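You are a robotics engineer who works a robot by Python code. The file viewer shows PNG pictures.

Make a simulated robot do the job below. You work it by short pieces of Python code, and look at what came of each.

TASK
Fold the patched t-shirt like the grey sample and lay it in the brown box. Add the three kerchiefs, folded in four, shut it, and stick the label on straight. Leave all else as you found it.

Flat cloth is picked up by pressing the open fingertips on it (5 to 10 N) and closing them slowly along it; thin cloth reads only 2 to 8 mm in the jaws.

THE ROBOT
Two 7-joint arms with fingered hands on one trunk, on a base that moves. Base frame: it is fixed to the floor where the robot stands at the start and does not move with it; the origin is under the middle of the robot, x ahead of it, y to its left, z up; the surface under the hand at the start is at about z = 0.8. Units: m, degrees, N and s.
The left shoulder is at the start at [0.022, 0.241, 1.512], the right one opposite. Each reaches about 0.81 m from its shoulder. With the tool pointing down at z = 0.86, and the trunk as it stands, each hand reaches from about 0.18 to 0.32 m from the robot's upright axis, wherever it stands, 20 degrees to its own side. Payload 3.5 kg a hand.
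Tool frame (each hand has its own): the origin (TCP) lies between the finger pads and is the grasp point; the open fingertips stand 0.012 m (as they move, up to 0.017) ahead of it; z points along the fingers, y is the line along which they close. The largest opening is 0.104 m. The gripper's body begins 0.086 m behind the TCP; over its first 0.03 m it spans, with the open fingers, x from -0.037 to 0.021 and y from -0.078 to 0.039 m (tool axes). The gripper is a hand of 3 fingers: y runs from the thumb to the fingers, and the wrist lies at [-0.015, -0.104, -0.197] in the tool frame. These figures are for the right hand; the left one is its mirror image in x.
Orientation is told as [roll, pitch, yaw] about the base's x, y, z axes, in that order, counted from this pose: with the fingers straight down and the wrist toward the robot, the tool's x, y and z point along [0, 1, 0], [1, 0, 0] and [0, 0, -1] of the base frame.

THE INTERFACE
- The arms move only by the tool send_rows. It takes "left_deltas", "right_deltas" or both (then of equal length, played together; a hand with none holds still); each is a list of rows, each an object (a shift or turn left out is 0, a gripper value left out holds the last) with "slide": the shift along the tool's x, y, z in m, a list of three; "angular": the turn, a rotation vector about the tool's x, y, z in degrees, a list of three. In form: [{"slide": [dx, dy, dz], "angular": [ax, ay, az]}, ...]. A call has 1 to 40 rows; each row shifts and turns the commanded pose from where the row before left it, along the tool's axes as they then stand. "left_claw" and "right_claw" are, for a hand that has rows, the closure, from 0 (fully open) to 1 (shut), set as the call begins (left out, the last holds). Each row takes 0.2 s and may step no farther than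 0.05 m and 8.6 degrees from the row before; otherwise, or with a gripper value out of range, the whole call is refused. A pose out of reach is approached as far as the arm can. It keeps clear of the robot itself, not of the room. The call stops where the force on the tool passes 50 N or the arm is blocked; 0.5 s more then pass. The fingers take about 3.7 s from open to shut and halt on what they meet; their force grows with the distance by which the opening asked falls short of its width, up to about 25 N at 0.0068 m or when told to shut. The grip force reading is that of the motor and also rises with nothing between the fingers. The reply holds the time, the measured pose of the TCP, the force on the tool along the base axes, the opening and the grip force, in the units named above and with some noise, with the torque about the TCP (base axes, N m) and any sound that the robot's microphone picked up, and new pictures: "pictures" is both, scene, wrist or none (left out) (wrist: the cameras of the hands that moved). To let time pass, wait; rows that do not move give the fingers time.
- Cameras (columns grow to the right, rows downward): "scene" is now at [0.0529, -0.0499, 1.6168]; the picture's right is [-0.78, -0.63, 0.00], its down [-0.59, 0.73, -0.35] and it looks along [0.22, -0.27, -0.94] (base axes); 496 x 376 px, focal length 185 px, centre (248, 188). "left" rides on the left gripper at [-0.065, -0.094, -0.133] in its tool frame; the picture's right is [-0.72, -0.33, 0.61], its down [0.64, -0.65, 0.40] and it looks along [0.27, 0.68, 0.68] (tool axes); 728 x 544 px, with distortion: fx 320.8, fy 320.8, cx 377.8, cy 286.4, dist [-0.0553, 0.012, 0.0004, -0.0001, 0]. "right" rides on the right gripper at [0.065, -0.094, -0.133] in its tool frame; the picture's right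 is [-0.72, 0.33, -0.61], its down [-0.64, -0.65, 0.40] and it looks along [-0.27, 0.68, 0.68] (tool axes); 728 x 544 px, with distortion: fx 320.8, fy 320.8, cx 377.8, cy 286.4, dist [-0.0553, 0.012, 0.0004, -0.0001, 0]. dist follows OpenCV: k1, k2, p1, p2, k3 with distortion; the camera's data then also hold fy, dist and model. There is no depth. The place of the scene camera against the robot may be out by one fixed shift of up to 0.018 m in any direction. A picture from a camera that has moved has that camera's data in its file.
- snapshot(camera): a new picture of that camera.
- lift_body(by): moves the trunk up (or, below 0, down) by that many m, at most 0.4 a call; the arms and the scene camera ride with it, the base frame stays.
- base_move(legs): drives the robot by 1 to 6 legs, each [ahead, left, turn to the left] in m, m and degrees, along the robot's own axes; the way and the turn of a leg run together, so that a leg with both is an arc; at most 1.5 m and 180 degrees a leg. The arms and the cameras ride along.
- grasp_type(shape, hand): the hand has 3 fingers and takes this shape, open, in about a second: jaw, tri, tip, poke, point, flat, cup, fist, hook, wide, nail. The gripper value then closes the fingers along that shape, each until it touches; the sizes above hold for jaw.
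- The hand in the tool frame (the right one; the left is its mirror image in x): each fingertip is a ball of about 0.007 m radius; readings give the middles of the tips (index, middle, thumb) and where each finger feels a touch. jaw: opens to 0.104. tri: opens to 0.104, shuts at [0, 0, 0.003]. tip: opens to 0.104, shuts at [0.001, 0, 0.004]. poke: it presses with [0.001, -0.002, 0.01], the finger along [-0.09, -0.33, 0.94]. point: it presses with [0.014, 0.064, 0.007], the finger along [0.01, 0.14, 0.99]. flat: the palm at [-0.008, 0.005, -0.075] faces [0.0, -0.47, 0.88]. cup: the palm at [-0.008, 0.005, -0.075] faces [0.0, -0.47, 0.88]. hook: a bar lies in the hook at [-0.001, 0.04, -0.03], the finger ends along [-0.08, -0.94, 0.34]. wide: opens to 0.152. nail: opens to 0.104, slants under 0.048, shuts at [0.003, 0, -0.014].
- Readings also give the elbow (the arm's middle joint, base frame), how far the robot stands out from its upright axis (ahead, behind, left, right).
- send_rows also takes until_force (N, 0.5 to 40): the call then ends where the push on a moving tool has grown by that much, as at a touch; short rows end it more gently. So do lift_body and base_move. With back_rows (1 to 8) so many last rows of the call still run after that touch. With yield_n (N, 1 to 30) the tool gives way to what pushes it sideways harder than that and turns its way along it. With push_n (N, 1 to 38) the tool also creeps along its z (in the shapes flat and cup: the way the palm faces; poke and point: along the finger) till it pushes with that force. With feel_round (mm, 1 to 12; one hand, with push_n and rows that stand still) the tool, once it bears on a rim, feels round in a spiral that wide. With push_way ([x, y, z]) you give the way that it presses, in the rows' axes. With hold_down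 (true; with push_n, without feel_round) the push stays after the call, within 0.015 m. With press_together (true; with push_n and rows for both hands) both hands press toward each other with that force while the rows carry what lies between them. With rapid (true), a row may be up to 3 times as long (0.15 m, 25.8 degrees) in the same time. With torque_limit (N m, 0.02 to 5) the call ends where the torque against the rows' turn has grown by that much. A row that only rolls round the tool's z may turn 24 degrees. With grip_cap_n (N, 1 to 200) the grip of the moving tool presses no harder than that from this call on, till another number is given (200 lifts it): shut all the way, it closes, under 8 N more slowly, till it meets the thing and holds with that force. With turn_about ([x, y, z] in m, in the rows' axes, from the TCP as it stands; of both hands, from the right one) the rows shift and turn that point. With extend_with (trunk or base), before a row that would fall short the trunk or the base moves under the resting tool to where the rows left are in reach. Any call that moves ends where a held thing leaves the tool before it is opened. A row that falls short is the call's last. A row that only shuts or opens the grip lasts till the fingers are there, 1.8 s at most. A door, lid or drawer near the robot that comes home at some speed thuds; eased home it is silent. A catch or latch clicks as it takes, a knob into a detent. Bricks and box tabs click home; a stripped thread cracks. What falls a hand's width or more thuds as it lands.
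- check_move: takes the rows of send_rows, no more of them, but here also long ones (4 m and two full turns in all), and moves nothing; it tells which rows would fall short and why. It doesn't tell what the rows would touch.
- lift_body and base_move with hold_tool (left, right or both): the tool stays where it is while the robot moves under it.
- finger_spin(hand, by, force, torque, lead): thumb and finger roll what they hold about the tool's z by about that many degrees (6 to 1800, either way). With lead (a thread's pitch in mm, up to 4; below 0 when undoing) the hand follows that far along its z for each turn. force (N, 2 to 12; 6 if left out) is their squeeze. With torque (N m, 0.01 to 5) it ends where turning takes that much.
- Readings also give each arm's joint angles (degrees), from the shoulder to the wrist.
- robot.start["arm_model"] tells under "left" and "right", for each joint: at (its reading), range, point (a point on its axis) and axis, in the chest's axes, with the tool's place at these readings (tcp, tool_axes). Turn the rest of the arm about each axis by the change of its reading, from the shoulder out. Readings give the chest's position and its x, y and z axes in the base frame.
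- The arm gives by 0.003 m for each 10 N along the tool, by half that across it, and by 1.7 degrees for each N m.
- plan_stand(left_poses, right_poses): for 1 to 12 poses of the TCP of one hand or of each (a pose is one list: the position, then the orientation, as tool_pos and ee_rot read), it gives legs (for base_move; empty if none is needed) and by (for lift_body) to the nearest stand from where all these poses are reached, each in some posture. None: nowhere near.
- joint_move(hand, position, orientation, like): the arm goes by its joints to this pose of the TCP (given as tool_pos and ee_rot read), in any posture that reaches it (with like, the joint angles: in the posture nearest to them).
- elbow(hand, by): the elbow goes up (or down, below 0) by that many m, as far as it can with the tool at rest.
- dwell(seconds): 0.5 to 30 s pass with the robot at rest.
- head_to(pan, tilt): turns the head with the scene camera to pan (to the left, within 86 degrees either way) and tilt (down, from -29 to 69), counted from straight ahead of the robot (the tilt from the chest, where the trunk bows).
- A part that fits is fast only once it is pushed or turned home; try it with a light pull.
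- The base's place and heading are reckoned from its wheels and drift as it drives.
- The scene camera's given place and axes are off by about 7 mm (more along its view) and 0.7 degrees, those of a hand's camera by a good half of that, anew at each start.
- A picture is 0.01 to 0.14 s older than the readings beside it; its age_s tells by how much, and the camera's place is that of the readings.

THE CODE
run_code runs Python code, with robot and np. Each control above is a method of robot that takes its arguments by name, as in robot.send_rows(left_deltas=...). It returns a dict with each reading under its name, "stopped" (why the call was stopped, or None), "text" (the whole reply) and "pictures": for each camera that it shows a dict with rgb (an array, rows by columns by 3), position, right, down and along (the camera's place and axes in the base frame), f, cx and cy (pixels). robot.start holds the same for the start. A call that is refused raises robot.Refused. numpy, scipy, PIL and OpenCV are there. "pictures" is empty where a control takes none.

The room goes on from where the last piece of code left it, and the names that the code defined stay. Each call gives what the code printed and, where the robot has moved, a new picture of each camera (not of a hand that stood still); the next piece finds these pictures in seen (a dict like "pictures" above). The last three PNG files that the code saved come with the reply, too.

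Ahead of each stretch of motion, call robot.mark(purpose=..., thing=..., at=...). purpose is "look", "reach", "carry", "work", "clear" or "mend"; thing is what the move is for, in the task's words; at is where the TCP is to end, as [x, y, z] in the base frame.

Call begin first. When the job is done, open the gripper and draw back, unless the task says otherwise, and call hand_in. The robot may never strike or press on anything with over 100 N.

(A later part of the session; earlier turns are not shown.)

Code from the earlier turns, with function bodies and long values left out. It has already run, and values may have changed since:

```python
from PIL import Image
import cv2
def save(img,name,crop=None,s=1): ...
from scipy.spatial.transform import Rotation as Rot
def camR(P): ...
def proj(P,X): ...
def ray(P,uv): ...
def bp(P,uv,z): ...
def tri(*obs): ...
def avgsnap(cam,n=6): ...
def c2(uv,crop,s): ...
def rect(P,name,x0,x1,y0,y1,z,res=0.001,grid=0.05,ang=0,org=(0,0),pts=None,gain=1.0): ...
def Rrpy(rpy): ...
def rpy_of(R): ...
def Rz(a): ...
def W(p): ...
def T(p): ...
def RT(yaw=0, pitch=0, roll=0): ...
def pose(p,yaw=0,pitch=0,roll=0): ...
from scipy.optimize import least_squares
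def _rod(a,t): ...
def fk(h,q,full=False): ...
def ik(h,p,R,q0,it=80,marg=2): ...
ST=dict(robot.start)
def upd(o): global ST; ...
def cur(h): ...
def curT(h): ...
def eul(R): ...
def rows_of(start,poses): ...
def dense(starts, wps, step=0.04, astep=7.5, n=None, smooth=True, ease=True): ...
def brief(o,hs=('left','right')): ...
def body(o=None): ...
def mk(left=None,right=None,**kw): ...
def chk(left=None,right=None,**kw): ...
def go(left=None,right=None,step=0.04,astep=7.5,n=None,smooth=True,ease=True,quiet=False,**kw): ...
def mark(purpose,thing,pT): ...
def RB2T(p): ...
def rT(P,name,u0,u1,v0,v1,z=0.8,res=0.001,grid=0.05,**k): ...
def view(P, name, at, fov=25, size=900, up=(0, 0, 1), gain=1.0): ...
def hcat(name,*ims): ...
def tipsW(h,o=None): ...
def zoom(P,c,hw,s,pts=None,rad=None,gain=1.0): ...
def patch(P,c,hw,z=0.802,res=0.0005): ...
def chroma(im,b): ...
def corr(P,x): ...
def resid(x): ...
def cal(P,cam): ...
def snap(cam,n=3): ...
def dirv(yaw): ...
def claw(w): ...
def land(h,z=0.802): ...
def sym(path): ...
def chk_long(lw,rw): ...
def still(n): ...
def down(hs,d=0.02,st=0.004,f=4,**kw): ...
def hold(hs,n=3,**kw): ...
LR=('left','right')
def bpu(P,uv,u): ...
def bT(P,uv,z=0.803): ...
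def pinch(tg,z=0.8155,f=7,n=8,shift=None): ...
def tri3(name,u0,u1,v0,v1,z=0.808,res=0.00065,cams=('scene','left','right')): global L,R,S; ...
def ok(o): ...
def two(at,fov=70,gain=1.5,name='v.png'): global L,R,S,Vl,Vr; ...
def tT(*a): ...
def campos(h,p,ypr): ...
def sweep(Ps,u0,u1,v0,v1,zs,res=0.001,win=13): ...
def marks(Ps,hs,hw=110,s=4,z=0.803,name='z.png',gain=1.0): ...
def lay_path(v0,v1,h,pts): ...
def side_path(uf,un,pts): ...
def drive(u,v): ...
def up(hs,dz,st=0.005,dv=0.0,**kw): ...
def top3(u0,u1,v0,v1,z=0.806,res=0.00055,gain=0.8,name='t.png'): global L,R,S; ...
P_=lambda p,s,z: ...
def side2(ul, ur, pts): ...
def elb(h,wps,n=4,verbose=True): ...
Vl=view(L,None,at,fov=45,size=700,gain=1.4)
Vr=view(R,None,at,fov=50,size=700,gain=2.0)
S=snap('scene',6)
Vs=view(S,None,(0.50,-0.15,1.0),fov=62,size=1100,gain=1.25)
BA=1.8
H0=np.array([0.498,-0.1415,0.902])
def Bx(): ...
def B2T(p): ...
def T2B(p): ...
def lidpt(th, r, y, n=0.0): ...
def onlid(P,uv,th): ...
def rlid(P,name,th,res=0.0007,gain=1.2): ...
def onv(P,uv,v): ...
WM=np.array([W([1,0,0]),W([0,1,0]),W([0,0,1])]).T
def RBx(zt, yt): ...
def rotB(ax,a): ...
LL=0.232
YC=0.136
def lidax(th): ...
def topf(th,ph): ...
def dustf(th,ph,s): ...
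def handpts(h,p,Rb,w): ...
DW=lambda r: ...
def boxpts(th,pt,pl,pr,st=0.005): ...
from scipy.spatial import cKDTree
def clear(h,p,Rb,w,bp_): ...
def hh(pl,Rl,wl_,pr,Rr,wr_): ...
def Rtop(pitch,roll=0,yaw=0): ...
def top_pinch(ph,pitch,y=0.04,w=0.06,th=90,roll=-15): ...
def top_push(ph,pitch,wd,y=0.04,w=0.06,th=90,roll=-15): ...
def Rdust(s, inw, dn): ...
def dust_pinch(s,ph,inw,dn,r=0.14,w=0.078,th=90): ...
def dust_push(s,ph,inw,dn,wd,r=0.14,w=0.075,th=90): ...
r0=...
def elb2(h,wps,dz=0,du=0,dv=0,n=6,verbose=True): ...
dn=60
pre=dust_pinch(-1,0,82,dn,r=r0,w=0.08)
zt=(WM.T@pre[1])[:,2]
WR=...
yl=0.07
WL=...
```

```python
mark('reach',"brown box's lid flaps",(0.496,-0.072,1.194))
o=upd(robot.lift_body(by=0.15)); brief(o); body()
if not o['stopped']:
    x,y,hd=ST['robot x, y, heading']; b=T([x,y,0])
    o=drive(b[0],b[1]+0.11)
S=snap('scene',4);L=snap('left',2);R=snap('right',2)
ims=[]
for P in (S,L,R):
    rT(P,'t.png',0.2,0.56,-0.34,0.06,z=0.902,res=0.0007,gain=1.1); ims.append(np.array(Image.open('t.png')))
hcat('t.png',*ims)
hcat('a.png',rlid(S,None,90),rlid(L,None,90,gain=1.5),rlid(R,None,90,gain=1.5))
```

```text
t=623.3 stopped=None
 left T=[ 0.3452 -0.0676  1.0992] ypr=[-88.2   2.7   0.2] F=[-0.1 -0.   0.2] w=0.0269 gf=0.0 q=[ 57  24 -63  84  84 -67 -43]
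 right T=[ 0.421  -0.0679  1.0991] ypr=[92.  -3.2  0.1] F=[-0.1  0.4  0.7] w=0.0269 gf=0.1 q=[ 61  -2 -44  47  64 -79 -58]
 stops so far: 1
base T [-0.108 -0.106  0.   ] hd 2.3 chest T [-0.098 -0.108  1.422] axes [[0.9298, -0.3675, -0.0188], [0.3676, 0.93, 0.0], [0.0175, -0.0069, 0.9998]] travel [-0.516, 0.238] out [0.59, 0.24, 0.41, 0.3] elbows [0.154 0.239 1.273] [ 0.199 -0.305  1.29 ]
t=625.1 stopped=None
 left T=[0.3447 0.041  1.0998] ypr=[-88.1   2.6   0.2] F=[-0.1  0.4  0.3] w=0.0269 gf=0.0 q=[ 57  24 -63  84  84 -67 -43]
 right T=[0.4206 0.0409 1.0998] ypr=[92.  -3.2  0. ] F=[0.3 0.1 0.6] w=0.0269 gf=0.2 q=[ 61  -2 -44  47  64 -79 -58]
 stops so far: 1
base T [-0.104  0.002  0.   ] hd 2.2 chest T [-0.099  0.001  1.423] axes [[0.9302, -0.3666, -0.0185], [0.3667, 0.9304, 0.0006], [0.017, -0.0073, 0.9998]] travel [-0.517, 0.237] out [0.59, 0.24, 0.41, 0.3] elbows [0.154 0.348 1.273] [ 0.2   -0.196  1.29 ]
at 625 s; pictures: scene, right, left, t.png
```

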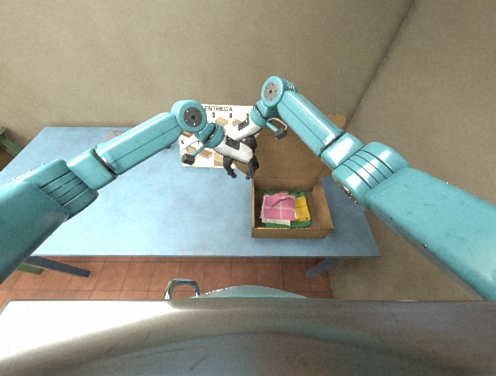

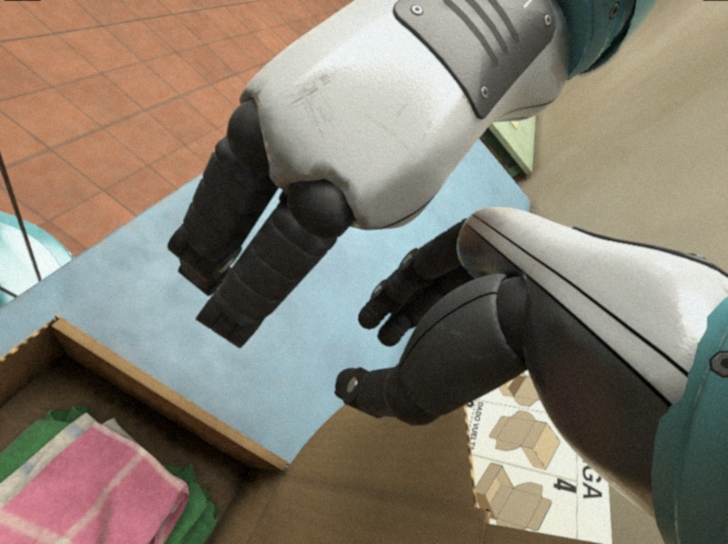

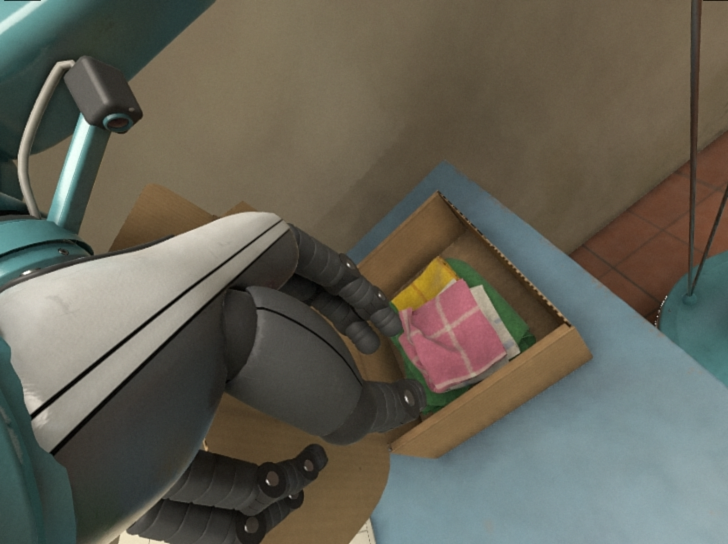

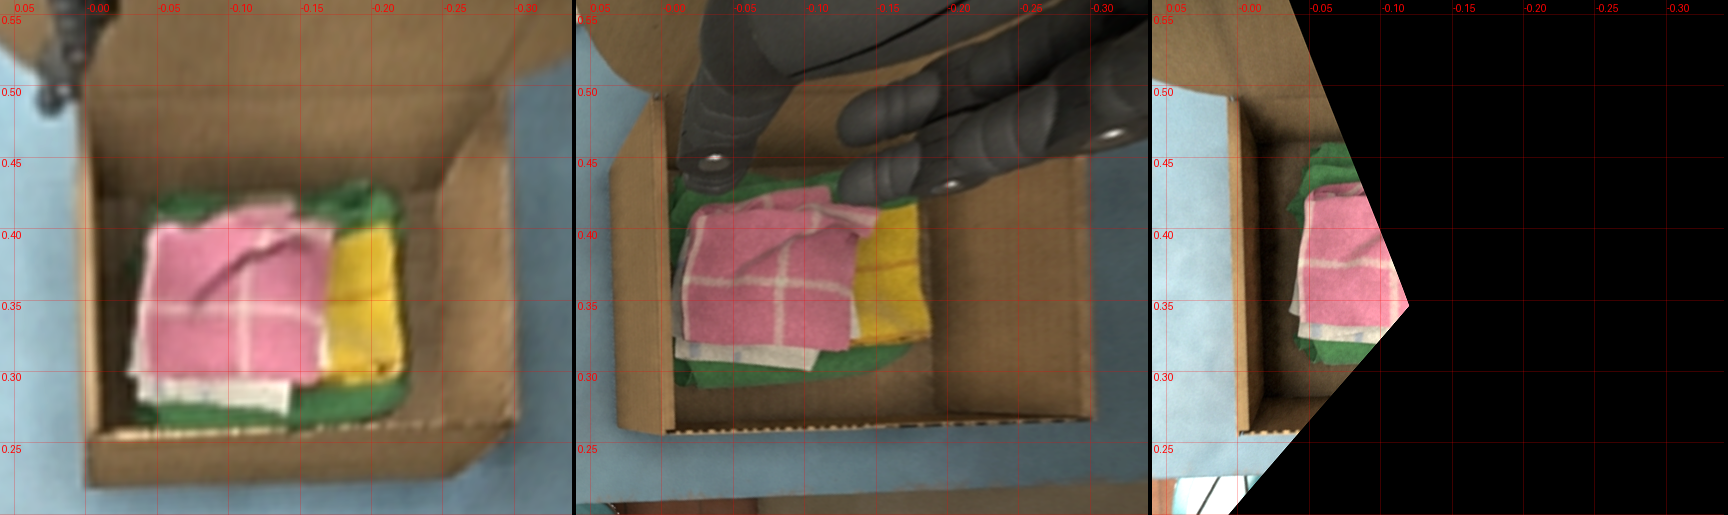

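```python
H0=np.array([0.498,-0.143,0.902])
def pathclear(wl,wr,bpf,wdl=0.045,wdr=0.045,step=0.02):
    wps={h:w for h,w in (('left',wl),('right',wr)) if w is not None}
    d=dense({h:cur(h) for h in wps},wps,step=step); N=len(list(d.values())[0]); res={}
    for i in range(N):
        b=bpf(i/(N-1)) if callable(bpf) else bpf; ps={}
        for h,wd in (('left',wdl),('right',wdr)):
            p,Rb=d[h][i] if h in d else cur(h); ps[h]=(T(p),Rb,wd)
            for k,v in clear(h,T(p),Rb,wd,b).items():
                if (h,k) not in res or v[0]<res[(h,k)][0]: res[(h,k)]=(v[0],v[1],i)
        g=hh(*ps['left'],*ps['right'])
        if 'hh' not in res or g<res['hh'][0]: res['hh']=(g,i)
    print(N,'rows',{k:v for k,v in res.items() if v[0]<0.04})
dn=60; r0=0.17
pre=dust_pinch(-1,0,84,dn,r=r0,w=0.078); zt=(WM.T@pre[1])[:,2]
WR=[((0.415,-0.10,1.125),(70,0,5)),((0.42,-0.28,1.15),(25,0,15)),(pre[0]-0.065*zt+[-0.004,0,0],pre[1])]
yl=0.07
WL=[((0.35,0.04,1.16),(-60,8,-5)),((0.41,-0.02,1.245),(-20,13,-12)),(top_pinch(0,12,yl)[0]+[-0.01,0.003,0.05],Rtop(12,-15))]
pathclear(WL,WR,boxpts(90,0,0,0)); elb2('right',WR); elb2('left',WL); chk(WL,WR,step=0.03)
```

```text
24 rows {('left', 'top'): (0.024, 2, 20), ('right', 'top'): (0.022, 2, 15), ('right', 'dr'): (0.024, 2, 20), 'hh': (0.014, 1)}
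[ 0.415 -0.1    1.125] elbow [ 0.164 -0.322  1.248] wrist [ 0.41  -0.209  1.32 ] q [ 49  21 -33  77  67 -83 -37] err 0.0
[ 0.42 -0.28  1.15] elbow [ 0.092 -0.423  1.244] wrist [ 0.353 -0.384  1.337] q [ 35  40 -14  89  65 -79  -5] err 0.0
[ 0.498 -0.389  1.128] elbow [ 0.119 -0.415  1.263] wrist [ 0.386 -0.493  1.292] q [ 43  38  -7  57  65 -67  -2] err 0.0
[0.35 0.04 1.16] elbow [0.14  0.381 1.279] wrist [0.313 0.169 1.339] q [ 56  30 -59 100  70 -61  -4] err 0.0
[ 0.41  -0.02   1.245] elbow [0.177 0.309 1.291] wrist [0.293 0.082 1.406] q [ 62  15 -57 101  35 -74  48] err 0.0
[ 0.486 -0.07   1.244] elbow [0.195 0.212 1.317] wrist [ 0.343 -0.009  1.405] q [ 68  -3 -58  74  19 -75  64] err 0.0
17 rows: every row is in reach
left fingertips at the last pose, as now bent (base frame): [[0.433, -0.272, 1.246], [0.44, -0.257, 1.242], [0.398, -0.252, 1.237]]
right fingertips at the last pose, as now bent (base frame): [[0.321, -0.559, 1.128], [0.314, -0.572, 1.12], [0.282, -0.545, 1.126]]
at 625 s; pictures: scene
```

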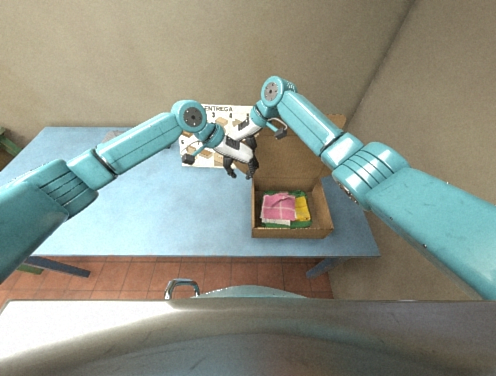

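```python
WR=[((0.412,-0.10,1.125),(70,0,5)),((0.412,-0.29,1.155),(25,0,15)),(pre[0]-0.068*zt+[-0.004,0,0],pre[1])]
c45=claw(0.045)
o=go(WL,WR,step=0.03,left_claw=c45,right_claw=c45)
L=snap('left',2);R=snap('right',2);S=snap('scene',3)
def overlay(P,at,fov,bp_=None,size=750,gain=1.4,edges=None):
    V=view(P,None,at,fov=fov,size=size,gain=gain); im=V['rgb'].copy()
    for E in edges:
        q=proj(V,np.array([W(p) for p in E]))
        for a in q:
            if np.all(np.abs(a)<5000): cv2.circle(im,(int(a[0]),int(a[1])),1,(255,0,0),-1)
    V['ov']=im; return V
def boxedges(th,pt,pl,pr,st=0.006):
    e,nn=lidax(th); E=[]; ys=np.arange(-0.135,0.1351,st)
    c,d,_=topf(th,pt)
    E+=[[c+[0,y,0] for y in ys],[c+d*0.08+[0,y,0] for y in ys],[np.array([0,y,0]) for y in ys]]
    for y in (-0.135,0.135): E+=[[c+d*w+[0,y,0] for w in np.arange(0,0.08,st)],[e*r+[0,y,0] for r in np.arange(0,LL,st)]]
    for s,ph in ((1,pl),(-1,pr)):
        c,d,_,_=dustf(th,ph,s); E+=[[c+e*r+d*DW(r) for r in np.r_[np.arange(0.004,0.193,st),np.arange(0.193,0.225,0.002)]]]
    E+=[[np.array([-0.2365,y,0]) for y in np.arange(-0.15,0.15,st)]]+[[np.array([u,y,0]) for u in np.arange(-0.2365,0,st)] for y in (-0.15,0.15)]
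    return [[B2T(p) for p in x] for x in E]
E=boxedges(90,0,0,0)
hcat('v.png',overlay(L,(0.49,-0.09,1.17),80,edges=E)['ov'],overlay(R,(0.5,-0.33,1.08),80,edges=E)['ov'])
Image.fromarray(overlay(S,(0.47,-0.15,1.05),55,edges=E,size=900,gain=1.2)['ov']).save('s.png')
```

```text
t=628.8 stopped=None
 left T=[ 0.4857 -0.0689  1.2443] ypr=[  1.9  12.1 -15.1] F=[ 0.6  0.1 -0.9] w=0.0440 gf=0.1 q=[ 68  -3 -60  74  20 -75  66]
 right T=[ 0.4983 -0.3896  1.1316] ypr=[-4.3 -0.1 30.1] F=[0.6 0.8 0.9] w=0.0448 gf=0.2 q=[ 43  38  -6  57  64 -68  -2]
 left joints allow a turn about the tool's z of: [90.0, -50.0] | right joints allow a turn about the tool's z of: [90.0, -30.0] | stops so far: 1
at 629 s; pictures: scene, right, left, v.png, s.png
```

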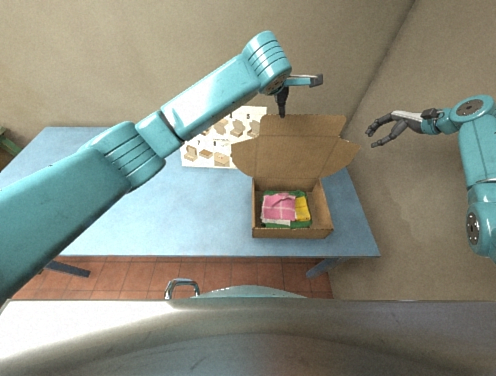

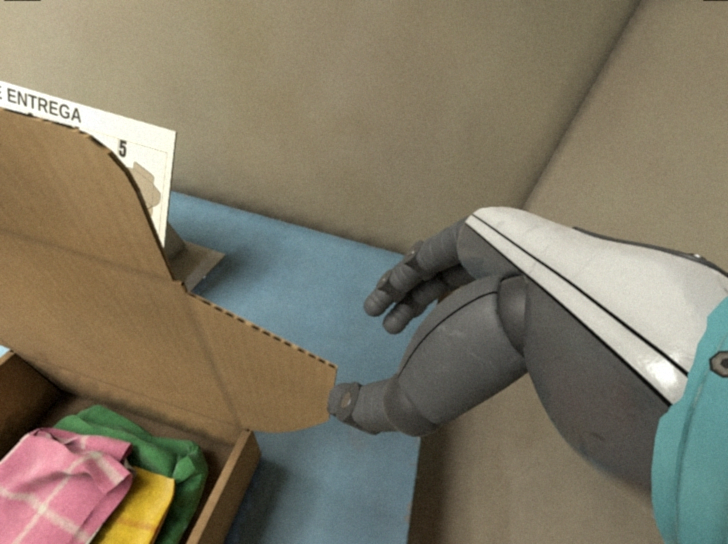

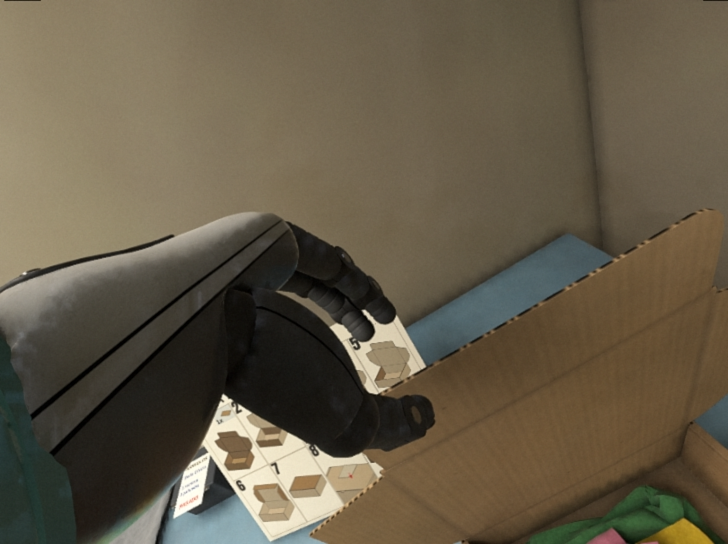

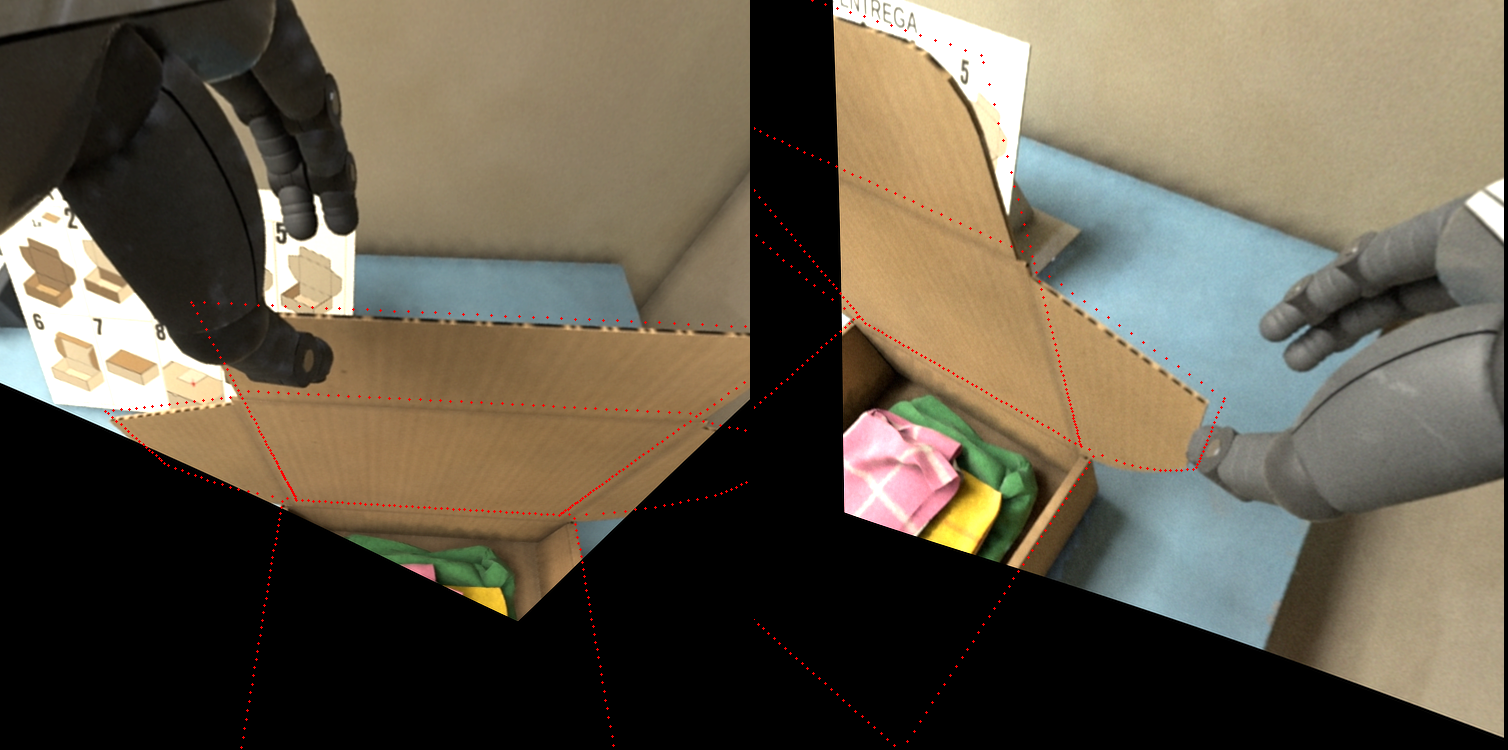

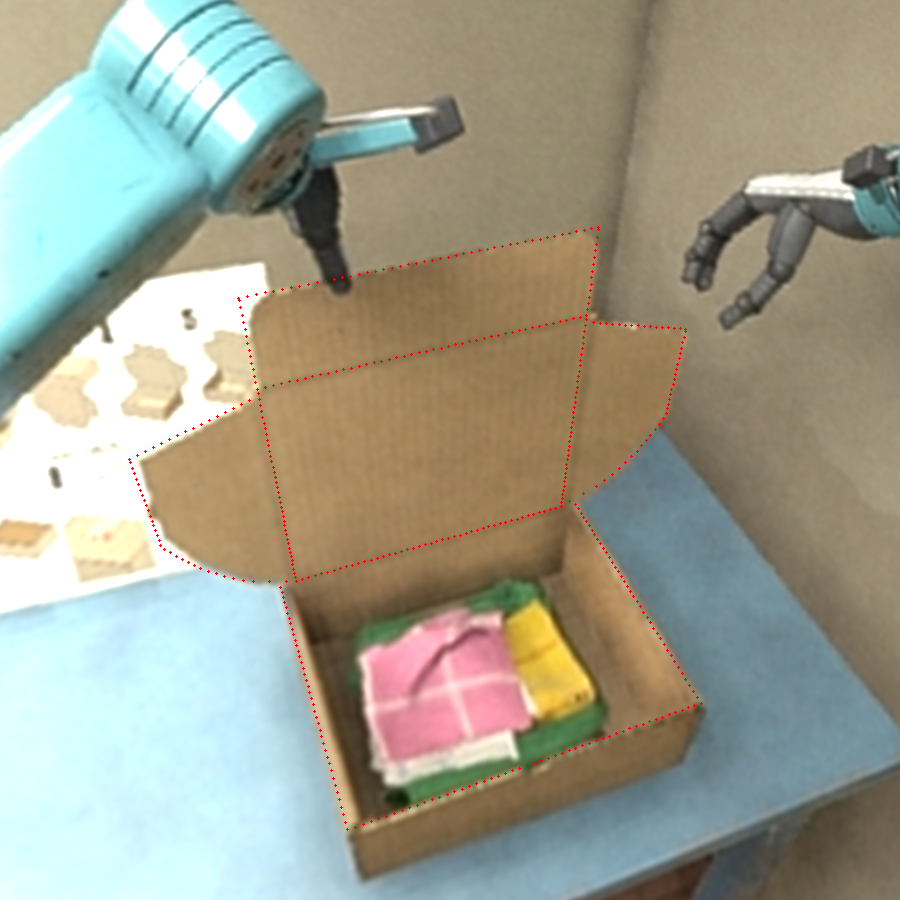

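```python
def zm(P,c,hw=40,s=10,gain=1.5):
    x0,y0=int(c[0]-hw),int(c[1]-hw); im=np.pad(P['rgb'],((60,60),(60,60),(0,0)))[y0+60:y0+60+2*hw,x0+60:x0+60+2*hw]
    im=np.clip(cv2.resize(im,None,fx=s,fy=s,interpolation=cv2.INTER_CUBIC)*float(gain),0,255).astype(np.uint8).copy()
    for k in range(0,2*hw,10):
        cv2.putText(im,str(x0+k),(k*s,12),0,0.4,(255,255,0)); cv2.putText(im,str(y0+k),(0,k*s+10),0,0.4,(255,255,0))
        cv2.line(im,(k*s,0),(k*s,2*hw*s),(255,255,0),1); cv2.line(im,(0,k*s),(2*hw*s,k*s),(255,255,0),1)
    return im
hcat('z.png',zm(L,(700,290),30),zm(R,(180,285),30),zm(R,(330,380),30))
for uv in [(335,368),(176,282),(188,292)]:
    for th in (88,89,90): print(uv,th,onlid(view(R,None,(0.5,-0.33,1.08),fov=80,size=750),proj(view(R,None,(0.5,-0.33,1.08),fov=80,size=750),R['position']+ray(R,uv).ravel())[0],th))
```

```text
(335, 368) 88 [ 0.193 -0.229]
(335, 368) 89 [ 0.186 -0.229]
(335, 368) 90 [ 0.18  -0.228]
(176, 282) 88 [ 0.236 -0.135]
(176, 282) 89 [ 0.23 -0.13]
(176, 282) 90 [ 0.224 -0.126]
(188, 292) 88 [ 0.23  -0.141]
(188, 292) 89 [ 0.224 -0.136]
(188, 292) 90 [ 0.218 -0.132]
at 629 s; pictures: z.png
```

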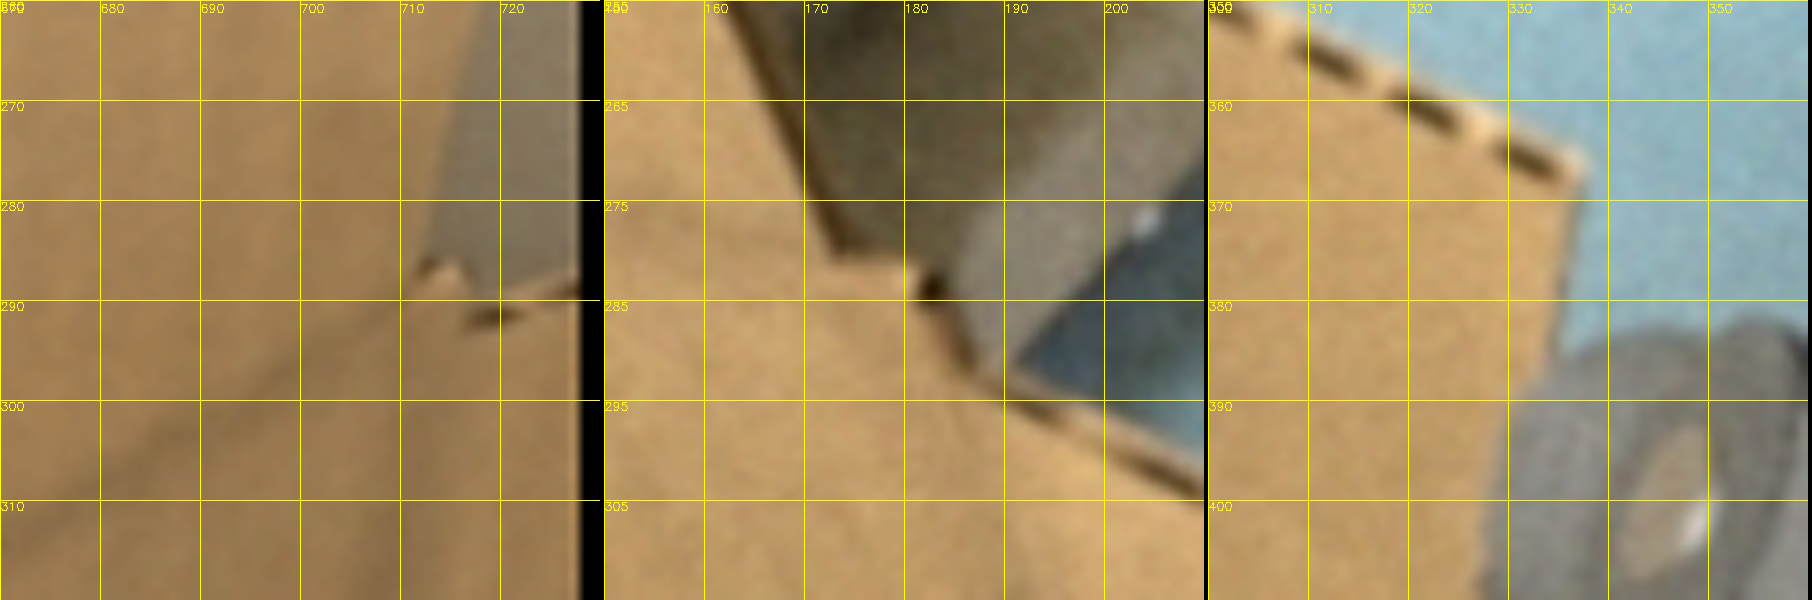

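```python
a=tT((L,(711.5,288.5)),(R,(172.5,281)));b=tT((L,(716.5,293)),(R,(185,292.5)))
print(a,np.round(T2B(a[0]),4)); print(b,np.round(T2B(b[0]),4))
```

```text
(array([ 0.4955, -0.2752,  1.1369]), [array([0.7, 0.7]), array([ 0.6, -1.1])]) [-0.0067 -0.1321  0.2349]
(array([ 0.4957, -0.2802,  1.1288]), [array([0.3, 0.3]), array([ 0.2, -0.5])]) [-0.0066 -0.1371  0.2268]
at 629 s; pictures: none, as the robot has not moved
```

```python
th0=88.8; LL=0.233
DW=lambda r: np.interp(r,[0.004,0.015,0.03,0.05,0.09,0.189,0.226],[0.008,0.033,0.052,0.071,0.094,0.094,0.0])
pre=dust_pinch(-1,0,86,60,r=0.172,w=0.072,th=th0); zt=(WM.T@pre[1])[:,2]
pl=top_pinch(0,10,yl,th=th0)
WL=[(pl[0]+[-0.002,0,0.022],pl[1]),pl]; WR=[(pre[0]-0.03*zt,pre[1]),pre]
c22=claw(0.022)
o=go(WL,WR,step=0.012,left_claw=c22,right_claw=c22)
if not o['stopped']:
    o=hold(LR,4,left_claw=1,right_claw=1)
print(o['left_wrist_torque'],o['right_wrist_torque'])
def look(E,atl,atr,fl=80,fr=80):
    global L,R,S
    L=snap('left',2);R=snap('right',2);S=snap('scene',3)
    hcat('v.png',overlay(L,atl,fl,edges=E)['ov'],overlay(R,atr,fr,edges=E)['ov'])
    Image.fromarray(overlay(S,(0.43,-0.15,1.0),50,edges=E,size=800,gain=1.2)['ov']).save('s.png')
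look(boxedges(th0,0,0,0),(0.49,-0.09,1.17),(0.49,-0.28,1.08))
```

```text
t=630.5 stopped=None
 left T=[ 0.4895 -0.0738  1.1946] ypr=[  1.9   9.8 -15. ] F=[ 0.6 -0.3 -0.5] w=0.0221 gf=0.1 q=[ 72  -1 -72  68  28 -66  73]
 right T=[ 0.5006 -0.3517  1.0732] ypr=[-2.2 -0.1 30. ] F=[0.5 0.6 1.3] w=0.0218 gf=0.1 q=[ 40  33  -8  53  64 -61  -7]
 left joints allow a turn about the tool's z of: [50.0, -50.0] | right joints allow a turn about the tool's z of: [90.0, -20.0] | stops so far: 1
t=632.7 stopped=None
 left T=[ 0.4898 -0.0735  1.1943] ypr=[  1.8   9.8 -14.9] F=[ 1.2  0.3 -0.8] w=0.0000 gf=24.7 q=[ 72  -1 -72  68  28 -66  73]
 right T=[ 0.5007 -0.3514  1.0733] ypr=[-2.1 -0.  30. ] F=[0.1 0.6 0.7] w=0.0000 gf=24.8 q=[ 40  33  -7  53  64 -61  -7]
 left_mean force: [0.66, -0.3, -0.3] | left_touch: [[-0.0072, 0.0022, 0.0026], [0.0058, 0.0005, 0.0036], [-0.0007, -0.0022, 0.0026]] | right_mean force: [0.73, 0.28, 1.04] | right_touch: [[0.0052, 0.0004, 0.0029], [-0.0109, 0.0017, 0.0034], [0.0003, -0.0022, 0.0018]] | left joints allow a turn about the tool's z of: [50.0, -50.0] | right joints allow a turn about the tool's z of: [90.0, -20.0] | stops so far: 1
[0.03, 0.05, -0.02] [-0.02, 0.12, -0.03]
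at 633 s; pictures: scene, right, left, v.png, s.png
```

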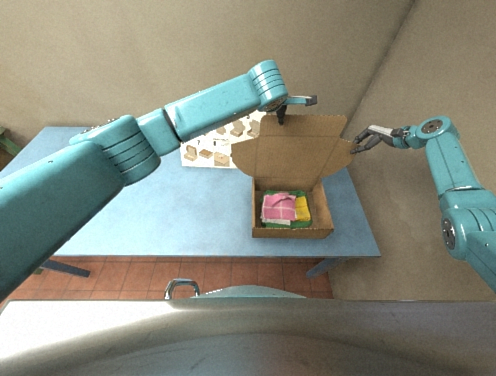

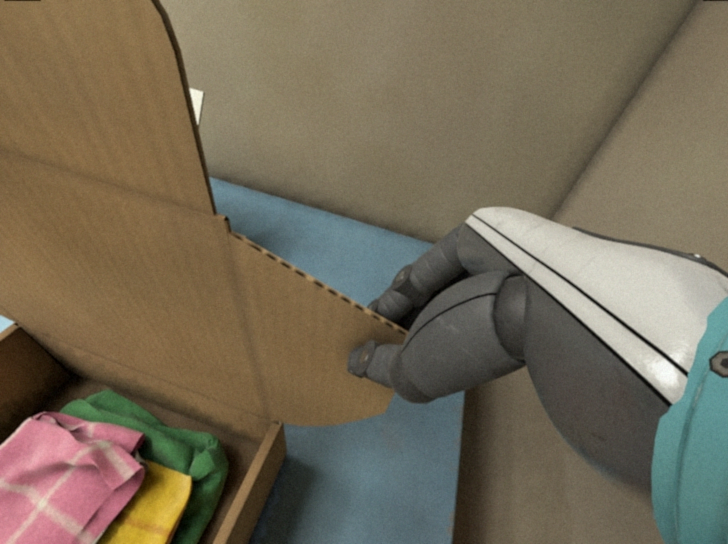

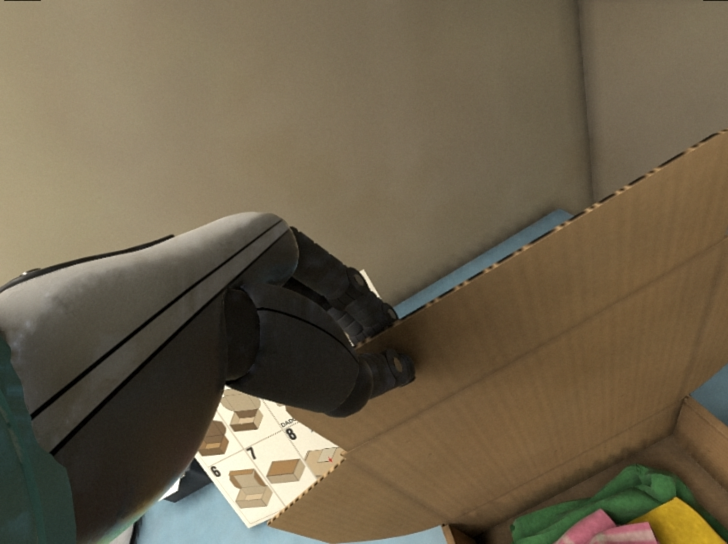

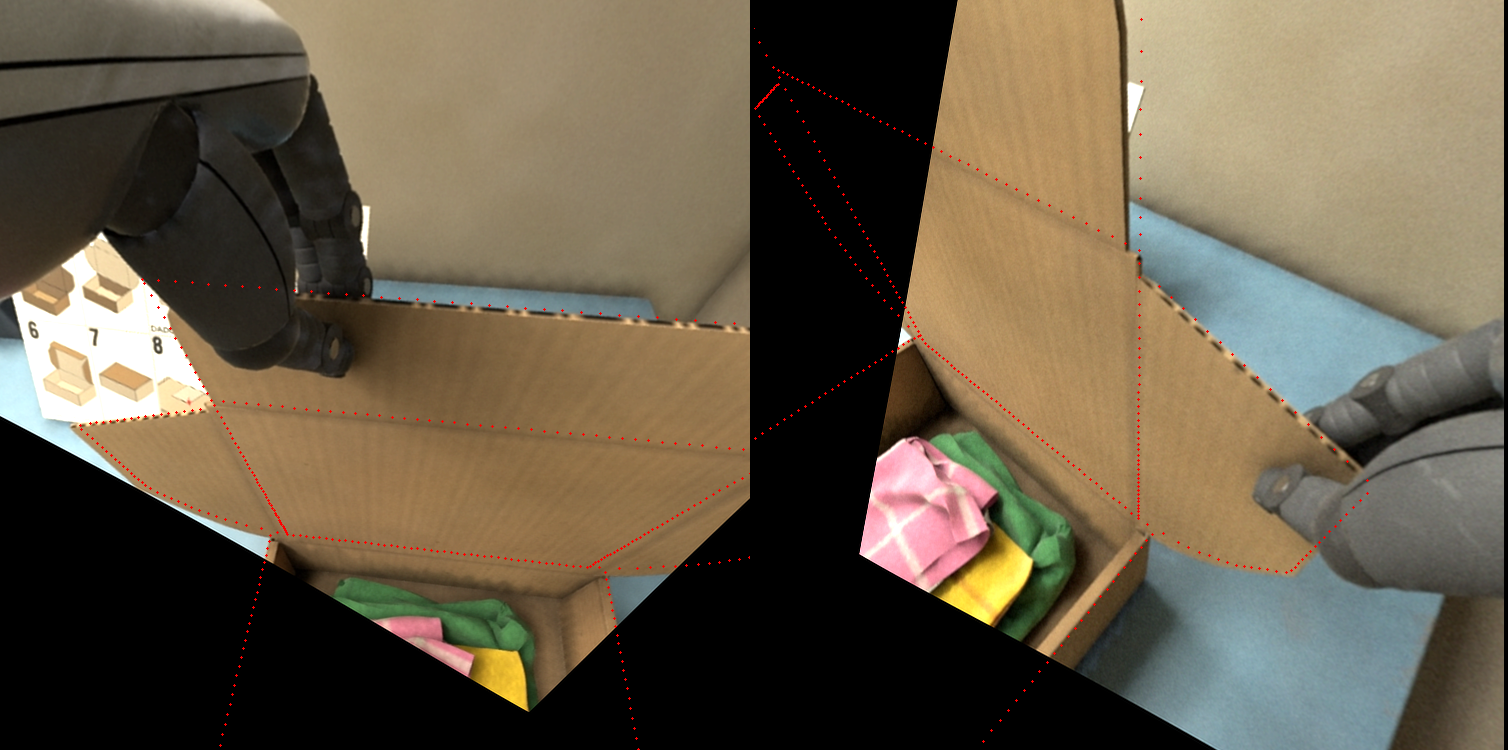

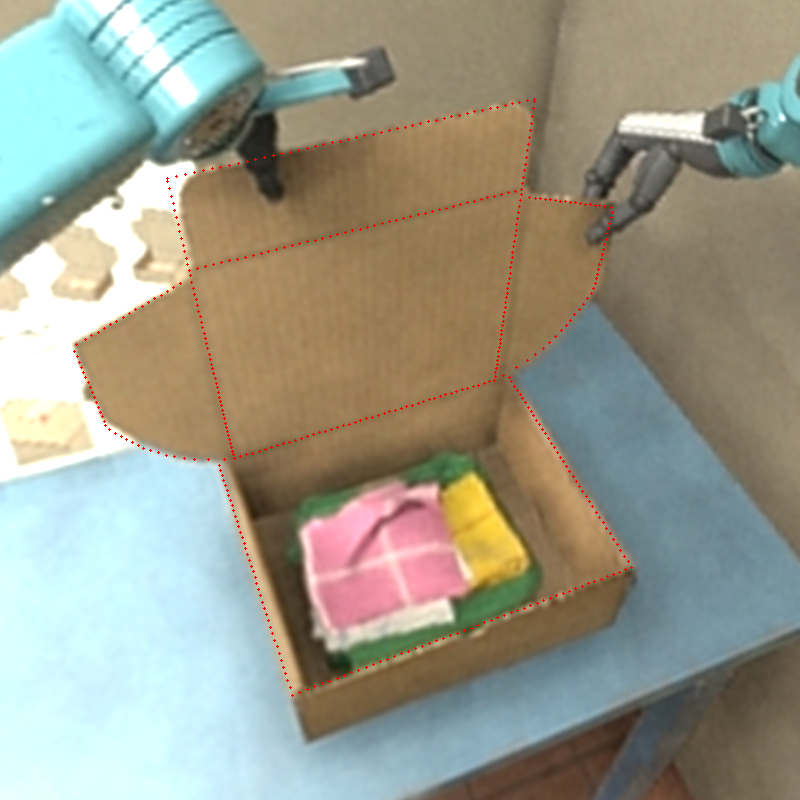

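```python
mark('work',"brown box's front lid flap",top_push(130,55,0.035,yl,th=th0)[0])
WL=[top_pinch(ph,10+ph*0.88,yl,th=th0) for ph in (10,20,30,40,50,58,65)]
chk(WL,None,step=0.008)
o=go(WL,None,step=0.006,astep=5,left_claw=1,until_force=9)
brief(o,['right']); print(o['left_wrist_torque'],o['right_wrist_torque'])
look(boxedges(th0,65,0,0),(0.46,-0.12,1.13),(0.47,-0.25,1.1))
```

```text
9 rows: every row is in reach
left fingertips at the last pose, as now bent (base frame): [[0.369, -0.252, 1.163], [0.377, -0.242, 1.162], [0.368, -0.245, 1.152]]
t=635.1 stopped=stopped in row 8 (left hand): the force on the tool changed by as much as was asked; the commanded pose now lies on the row's line, as far along as the tool got
 left T=[ 0.4542 -0.0752  1.1894] ypr=[  2.   41.3 -15.6] F=[ 0.9  0.8 -1.1] w=0.0000 gf=25.3 q=[ 60   6 -84  89 -19 -69  96]
 left_touch: [[-0.0082, 0.0038, 0.0023], [0.009, 0.0015, 0.0025], [-0.0014, -0.0011, 0.0037]] | right_touch: [[0.0049, 0.0, 0.0034], [-0.0111, 0.0026, 0.0041], [-0.0003, -0.0032, 0.0022]] | left joints allow a turn about the tool's z of: [360.0, -100.0] | stops so far: 1 | stopped in row 8 (left hand): the force on the tool changed by as much as was asked; the commanded pose now lies on the row's line, as far along as the tool got
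t=635.1 stopped=stopped in row 8 (left hand): the force on the tool changed by as much as was asked; the commanded pose now lies on the row's line, as far along as the tool got
 right T=[ 0.5005 -0.3513  1.0727] ypr=[-2.1 -0.  30. ] F=[0.5 0.9 0.7] w=0.0000 gf=25.0 q=[ 40  33  -7  53  64 -61  -7]
 left_touch: [[-0.0082, 0.0038, 0.0023], [0.009, 0.0015, 0.0025], [-0.0014, -0.0011, 0.0037]] | right_touch: [[0.0049, 0.0, 0.0034], [-0.0111, 0.0026, 0.0041], [-0.0003, -0.0032, 0.0022]] | left joints allow a turn about the tool's z of: [360.0, -100.0] | stops so far: 1 | stopped in row 8 (left hand): the force on the tool changed by as much as was asked; the commanded pose now lies on the row's line, as far along as the tool got
[-0.14, 0.03, -0.15] [-0.02, 0.13, 0.03]
at 635 s; pictures: scene, left, v.png, s.png
```

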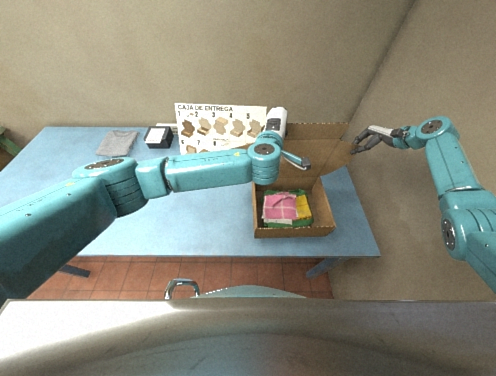

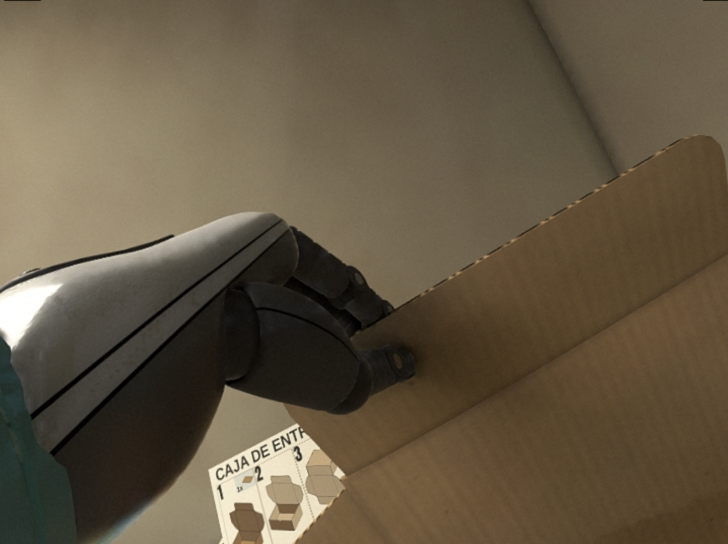

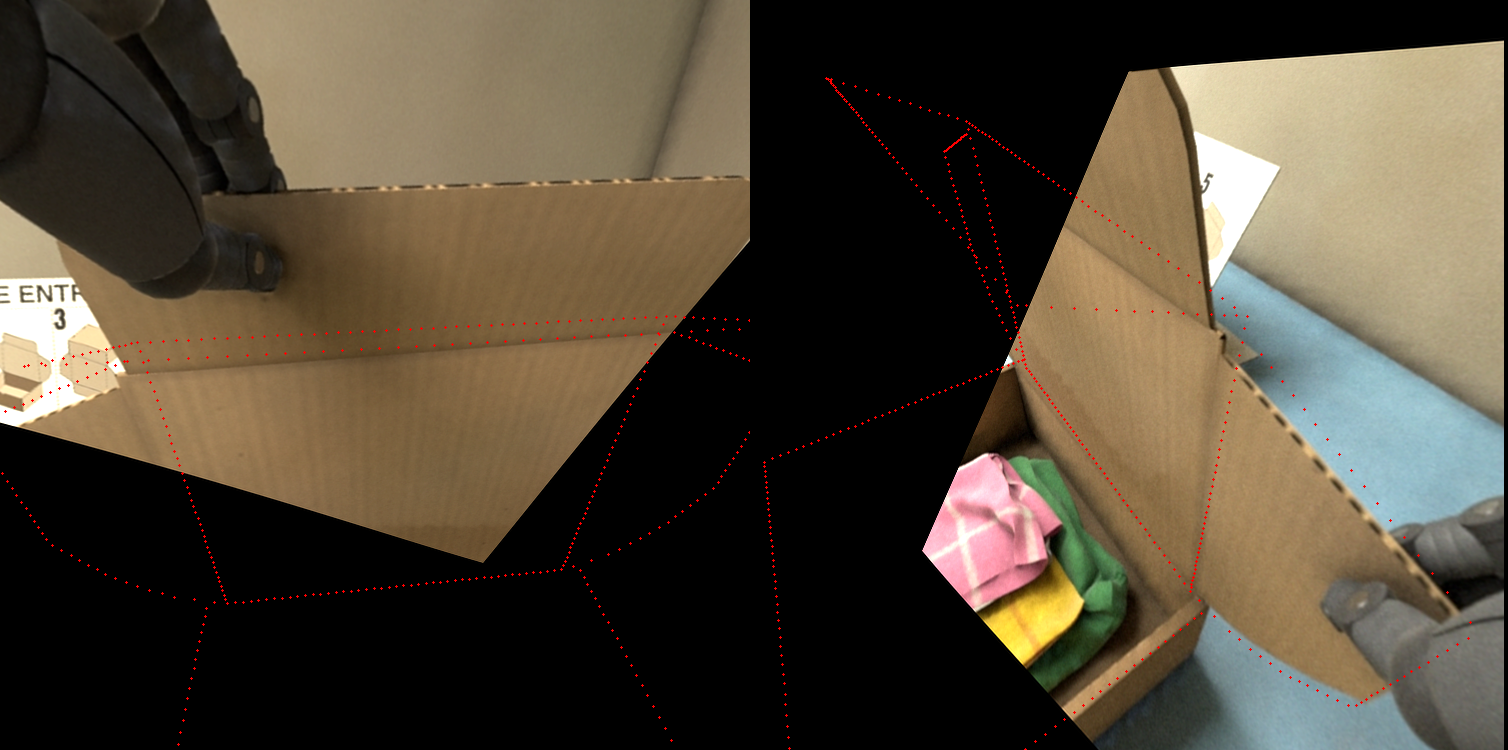

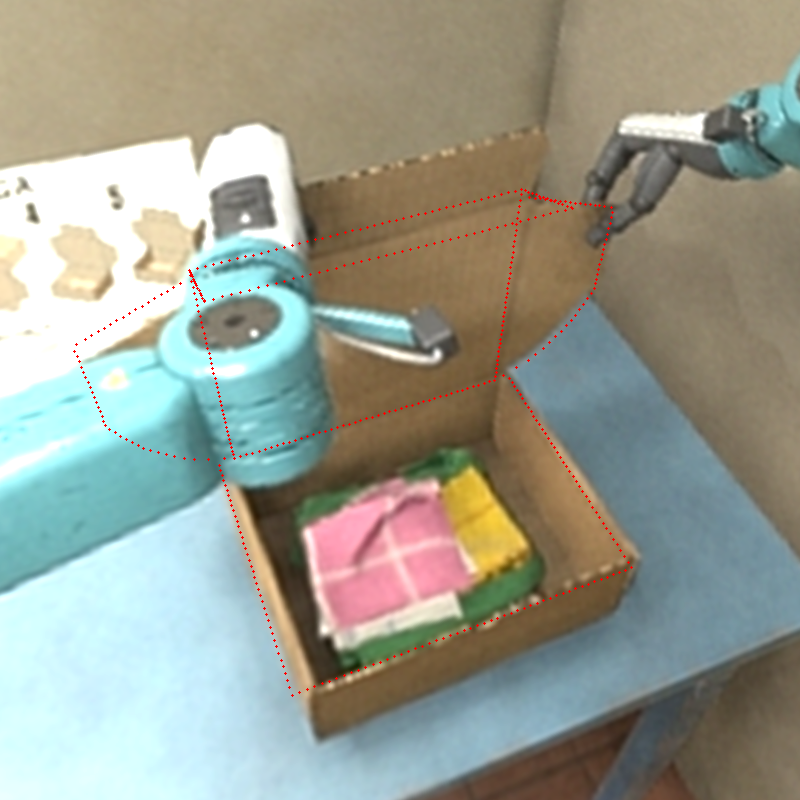

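```python
PAR=dict(hu=H0[0],hv=H0[1],ba=BA,th=th0,pt=25.,pl=0.,pr=0.)
def feat(nm,P_):
    e,nn=lidax(P_['th']); c,d,_=topf(P_['th'],P_['pt']); Y=lambda y: np.array([0,y,0.]); D=0.2365
    cl,dl,_,_=dustf(P_['th'],P_['pl'],1); cr,dr,_,_=dustf(P_['th'],P_['pr'],-1)
    F={'FL':[np.array([-D,0.15,0])],'FR':[np.array([-D,-0.15,0])],'FLb':[np.array([-D,0.15,-0.1])],'FRb':[np.array([-D,-0.15,-0.1])],'BL':[Y(0.15)],'BR':[Y(-0.15)],'BLb':[np.array([0,0.15,-0.1])],'BRb':[np.array([0,-0.15,-0.1])],
       'HL':[Y(YC)],'HR':[Y(-YC)],'CL':[c+Y(0.132)],'CR':[c+Y(-0.132)],'PL':[c+Y(0.137)],'PR':[c+Y(-0.137)],
       'crease':[c+Y(0.13),c+Y(-0.13)],'tip':[c+d*0.08+Y(0.1),c+d*0.08+Y(-0.1)],'hinge':[Y(0.13),Y(-0.13)],
       'topR':[c+Y(-0.132),c+d*0.06+Y(-0.132)],'topL':[c+Y(0.132),c+d*0.06+Y(0.132)],
       'front':[np.array([-D,0.15,0]),np.array([-D,-0.15,0])],'left':[np.array([-D,0.15,0]),Y(0.15)],'right':[np.array([-D,-0.15,0]),Y(-0.15)],
       'DLt':[cl+e*0.189+dl*0.094],'DRt':[cr+e*0.189+dr*0.094],'DLb':[cl+e*0.09+dl*0.094],'DRb':[cr+e*0.09+dr*0.094],
       'dle':[cl+e*0.189+dl*0.094,cl+e*0.226],'dre':[cr+e*0.189+dr*0.094,cr+e*0.226],
       'dlo':[cl+e*0.189+dl*0.094,cl+e*0.09+dl*0.094],'dro':[cr+e*0.189+dr*0.094,cr+e*0.09+dr*0.094],
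       'lc':[cl,cl+e*0.22],'rc':[cr,cr+e*0.22]}[nm]
    c_,s_=np.cos(np.radians(P_['ba'])),np.sin(np.radians(P_['ba'])); M=np.array([[c_,-s_,0],[s_,c_,0],[0,0,1]])
    return [W(np.array([P_['hu'],P_['hv'],0.902])+M@p) for p in F]
def fit(obs,free,apply=True):
    global H0,BA
    sc=np.array([0.01 if k in('hu','hv') else 3. for k in free]); x0=np.array([PAR[k] for k in free])
    def res(x,full=False):
        P_=dict(PAR); P_.update(zip(free,x0+x*sc)); r=[]; rr=[]
        for V,uv,nm in obs:
            d=V['along']+(uv[0]-V['cx'])/V['f']*V['right']+(uv[1]-V['cy'])/V['f']*V['down']; d/=np.linalg.norm(d); F=feat(nm,P_); wgt=0.5 if V['position'][2]>1.38 else 1
            if len(F)==1: q=F[0]-V['position']; q=q-d*(q@d); r+=list(q*1000*wgt); rr.append((nm,round(np.linalg.norm(q)*1000,1)))
            else: n=np.cross(d,F[1]-F[0]); n/=np.linalg.norm(n); q=(F[0]-V['position'])@n; r.append(q*1000*wgt); rr.append((nm,round(q*1000,1)))
        return rr if full else np.r_[r,0.05*x]
    s=least_squares(res,np.zeros(len(free)),loss='soft_l1',f_scale=2); print(res(s.x,True))
    out=dict(zip(free,x0+s.x*sc)); print({k:round(float(v),4) for k,v in out.items()})
    if apply: PAR.update(out); H0=np.array([PAR['hu'],PAR['hv'],0.902]); BA=PAR['ba']
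def EE(): return boxedges(PAR['th'],PAR['pt'],PAR['pl'],PAR['pr'])
def look(atl,atr,fl=80,fr=80,ats=(0.43,-0.15,1.0),fs=50,new=True,E=None,gain=1.4):
    global L,R,S,Vl,Vr,Vs
    if new: L=snap('left',2);R=snap('right',2);S=snap('scene',3)
    E=EE() if E is None else E
    Vl=overlay(L,atl,fl,edges=E,gain=gain);Vr=overlay(R,atr,fr,edges=E,gain=gain);Vs=overlay(S,ats,fs,edges=E,size=800,gain=1.2)
    Image.fromarray(np.hstack([Vl['ov'],Vr['ov']])).save('v.png'); Image.fromarray(Vs['ov']).save('s.png')
look((0.46,-0.12,1.13),(0.47,-0.25,1.1),new=False)
fit([(Vl,(126,375),'CL'),(Vl,(682,332),'crease'),(Vl,(400,353),'crease'),(Vl,(290,190),'tip'),(Vl,(735,178),'tip'),(Vl,(440,525),'hinge'),
     (Vr,(468,332),'PR'),(Vr,(456,328),'CR'),(Vr,(310,228),'crease'),(Vr,(437,597),'HR'),(Vr,(610,700),'DRb'),(Vr,(440,150),'topR'),(Vr,(690,610),'dre'),
     (Vs,(312,693),'FL'),(Vs,(640,557),'FR'),(Vs,(320,738),'FLb')],['hu','hv','ba','th','pt','pr'])
look((0.46,-0.12,1.13),(0.47,-0.25,1.1),new=False)
print(T2B(curT('left')),T2B(curT('right')))
```

```text
[('CL', np.float64(1.0)), ('crease', np.float64(-0.6)), ('crease', np.float64(-0.1)), ('tip', np.float64(-0.3)), ('tip', np.float64(-0.8)), ('hinge', np.float64(41.8)), ('PR', np.float64(2.3)), ('CR', np.float64(1.0)), ('crease', np.float64(-0.5)), ('HR', np.float64(8.4)), ('DRb', np.float64(1.0)), ('topR', np.float64(-0.9)), ('dre', np.float64(0.3)), ('FL', np.float64(4.0)), ('FR', np.float64(1.4)), ('FLb', np.float64(4.6))]
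{'hu': 0.4982, 'hv': -0.1431, 'ba': 4.4447, 'th': 83.846, 'pt': 9.6597, 'pr': -1.6324}
[-0.0386  0.0711  0.2874] [-0.0139 -0.2078  0.1707]
at 635 s; pictures: v.png, s.png
```

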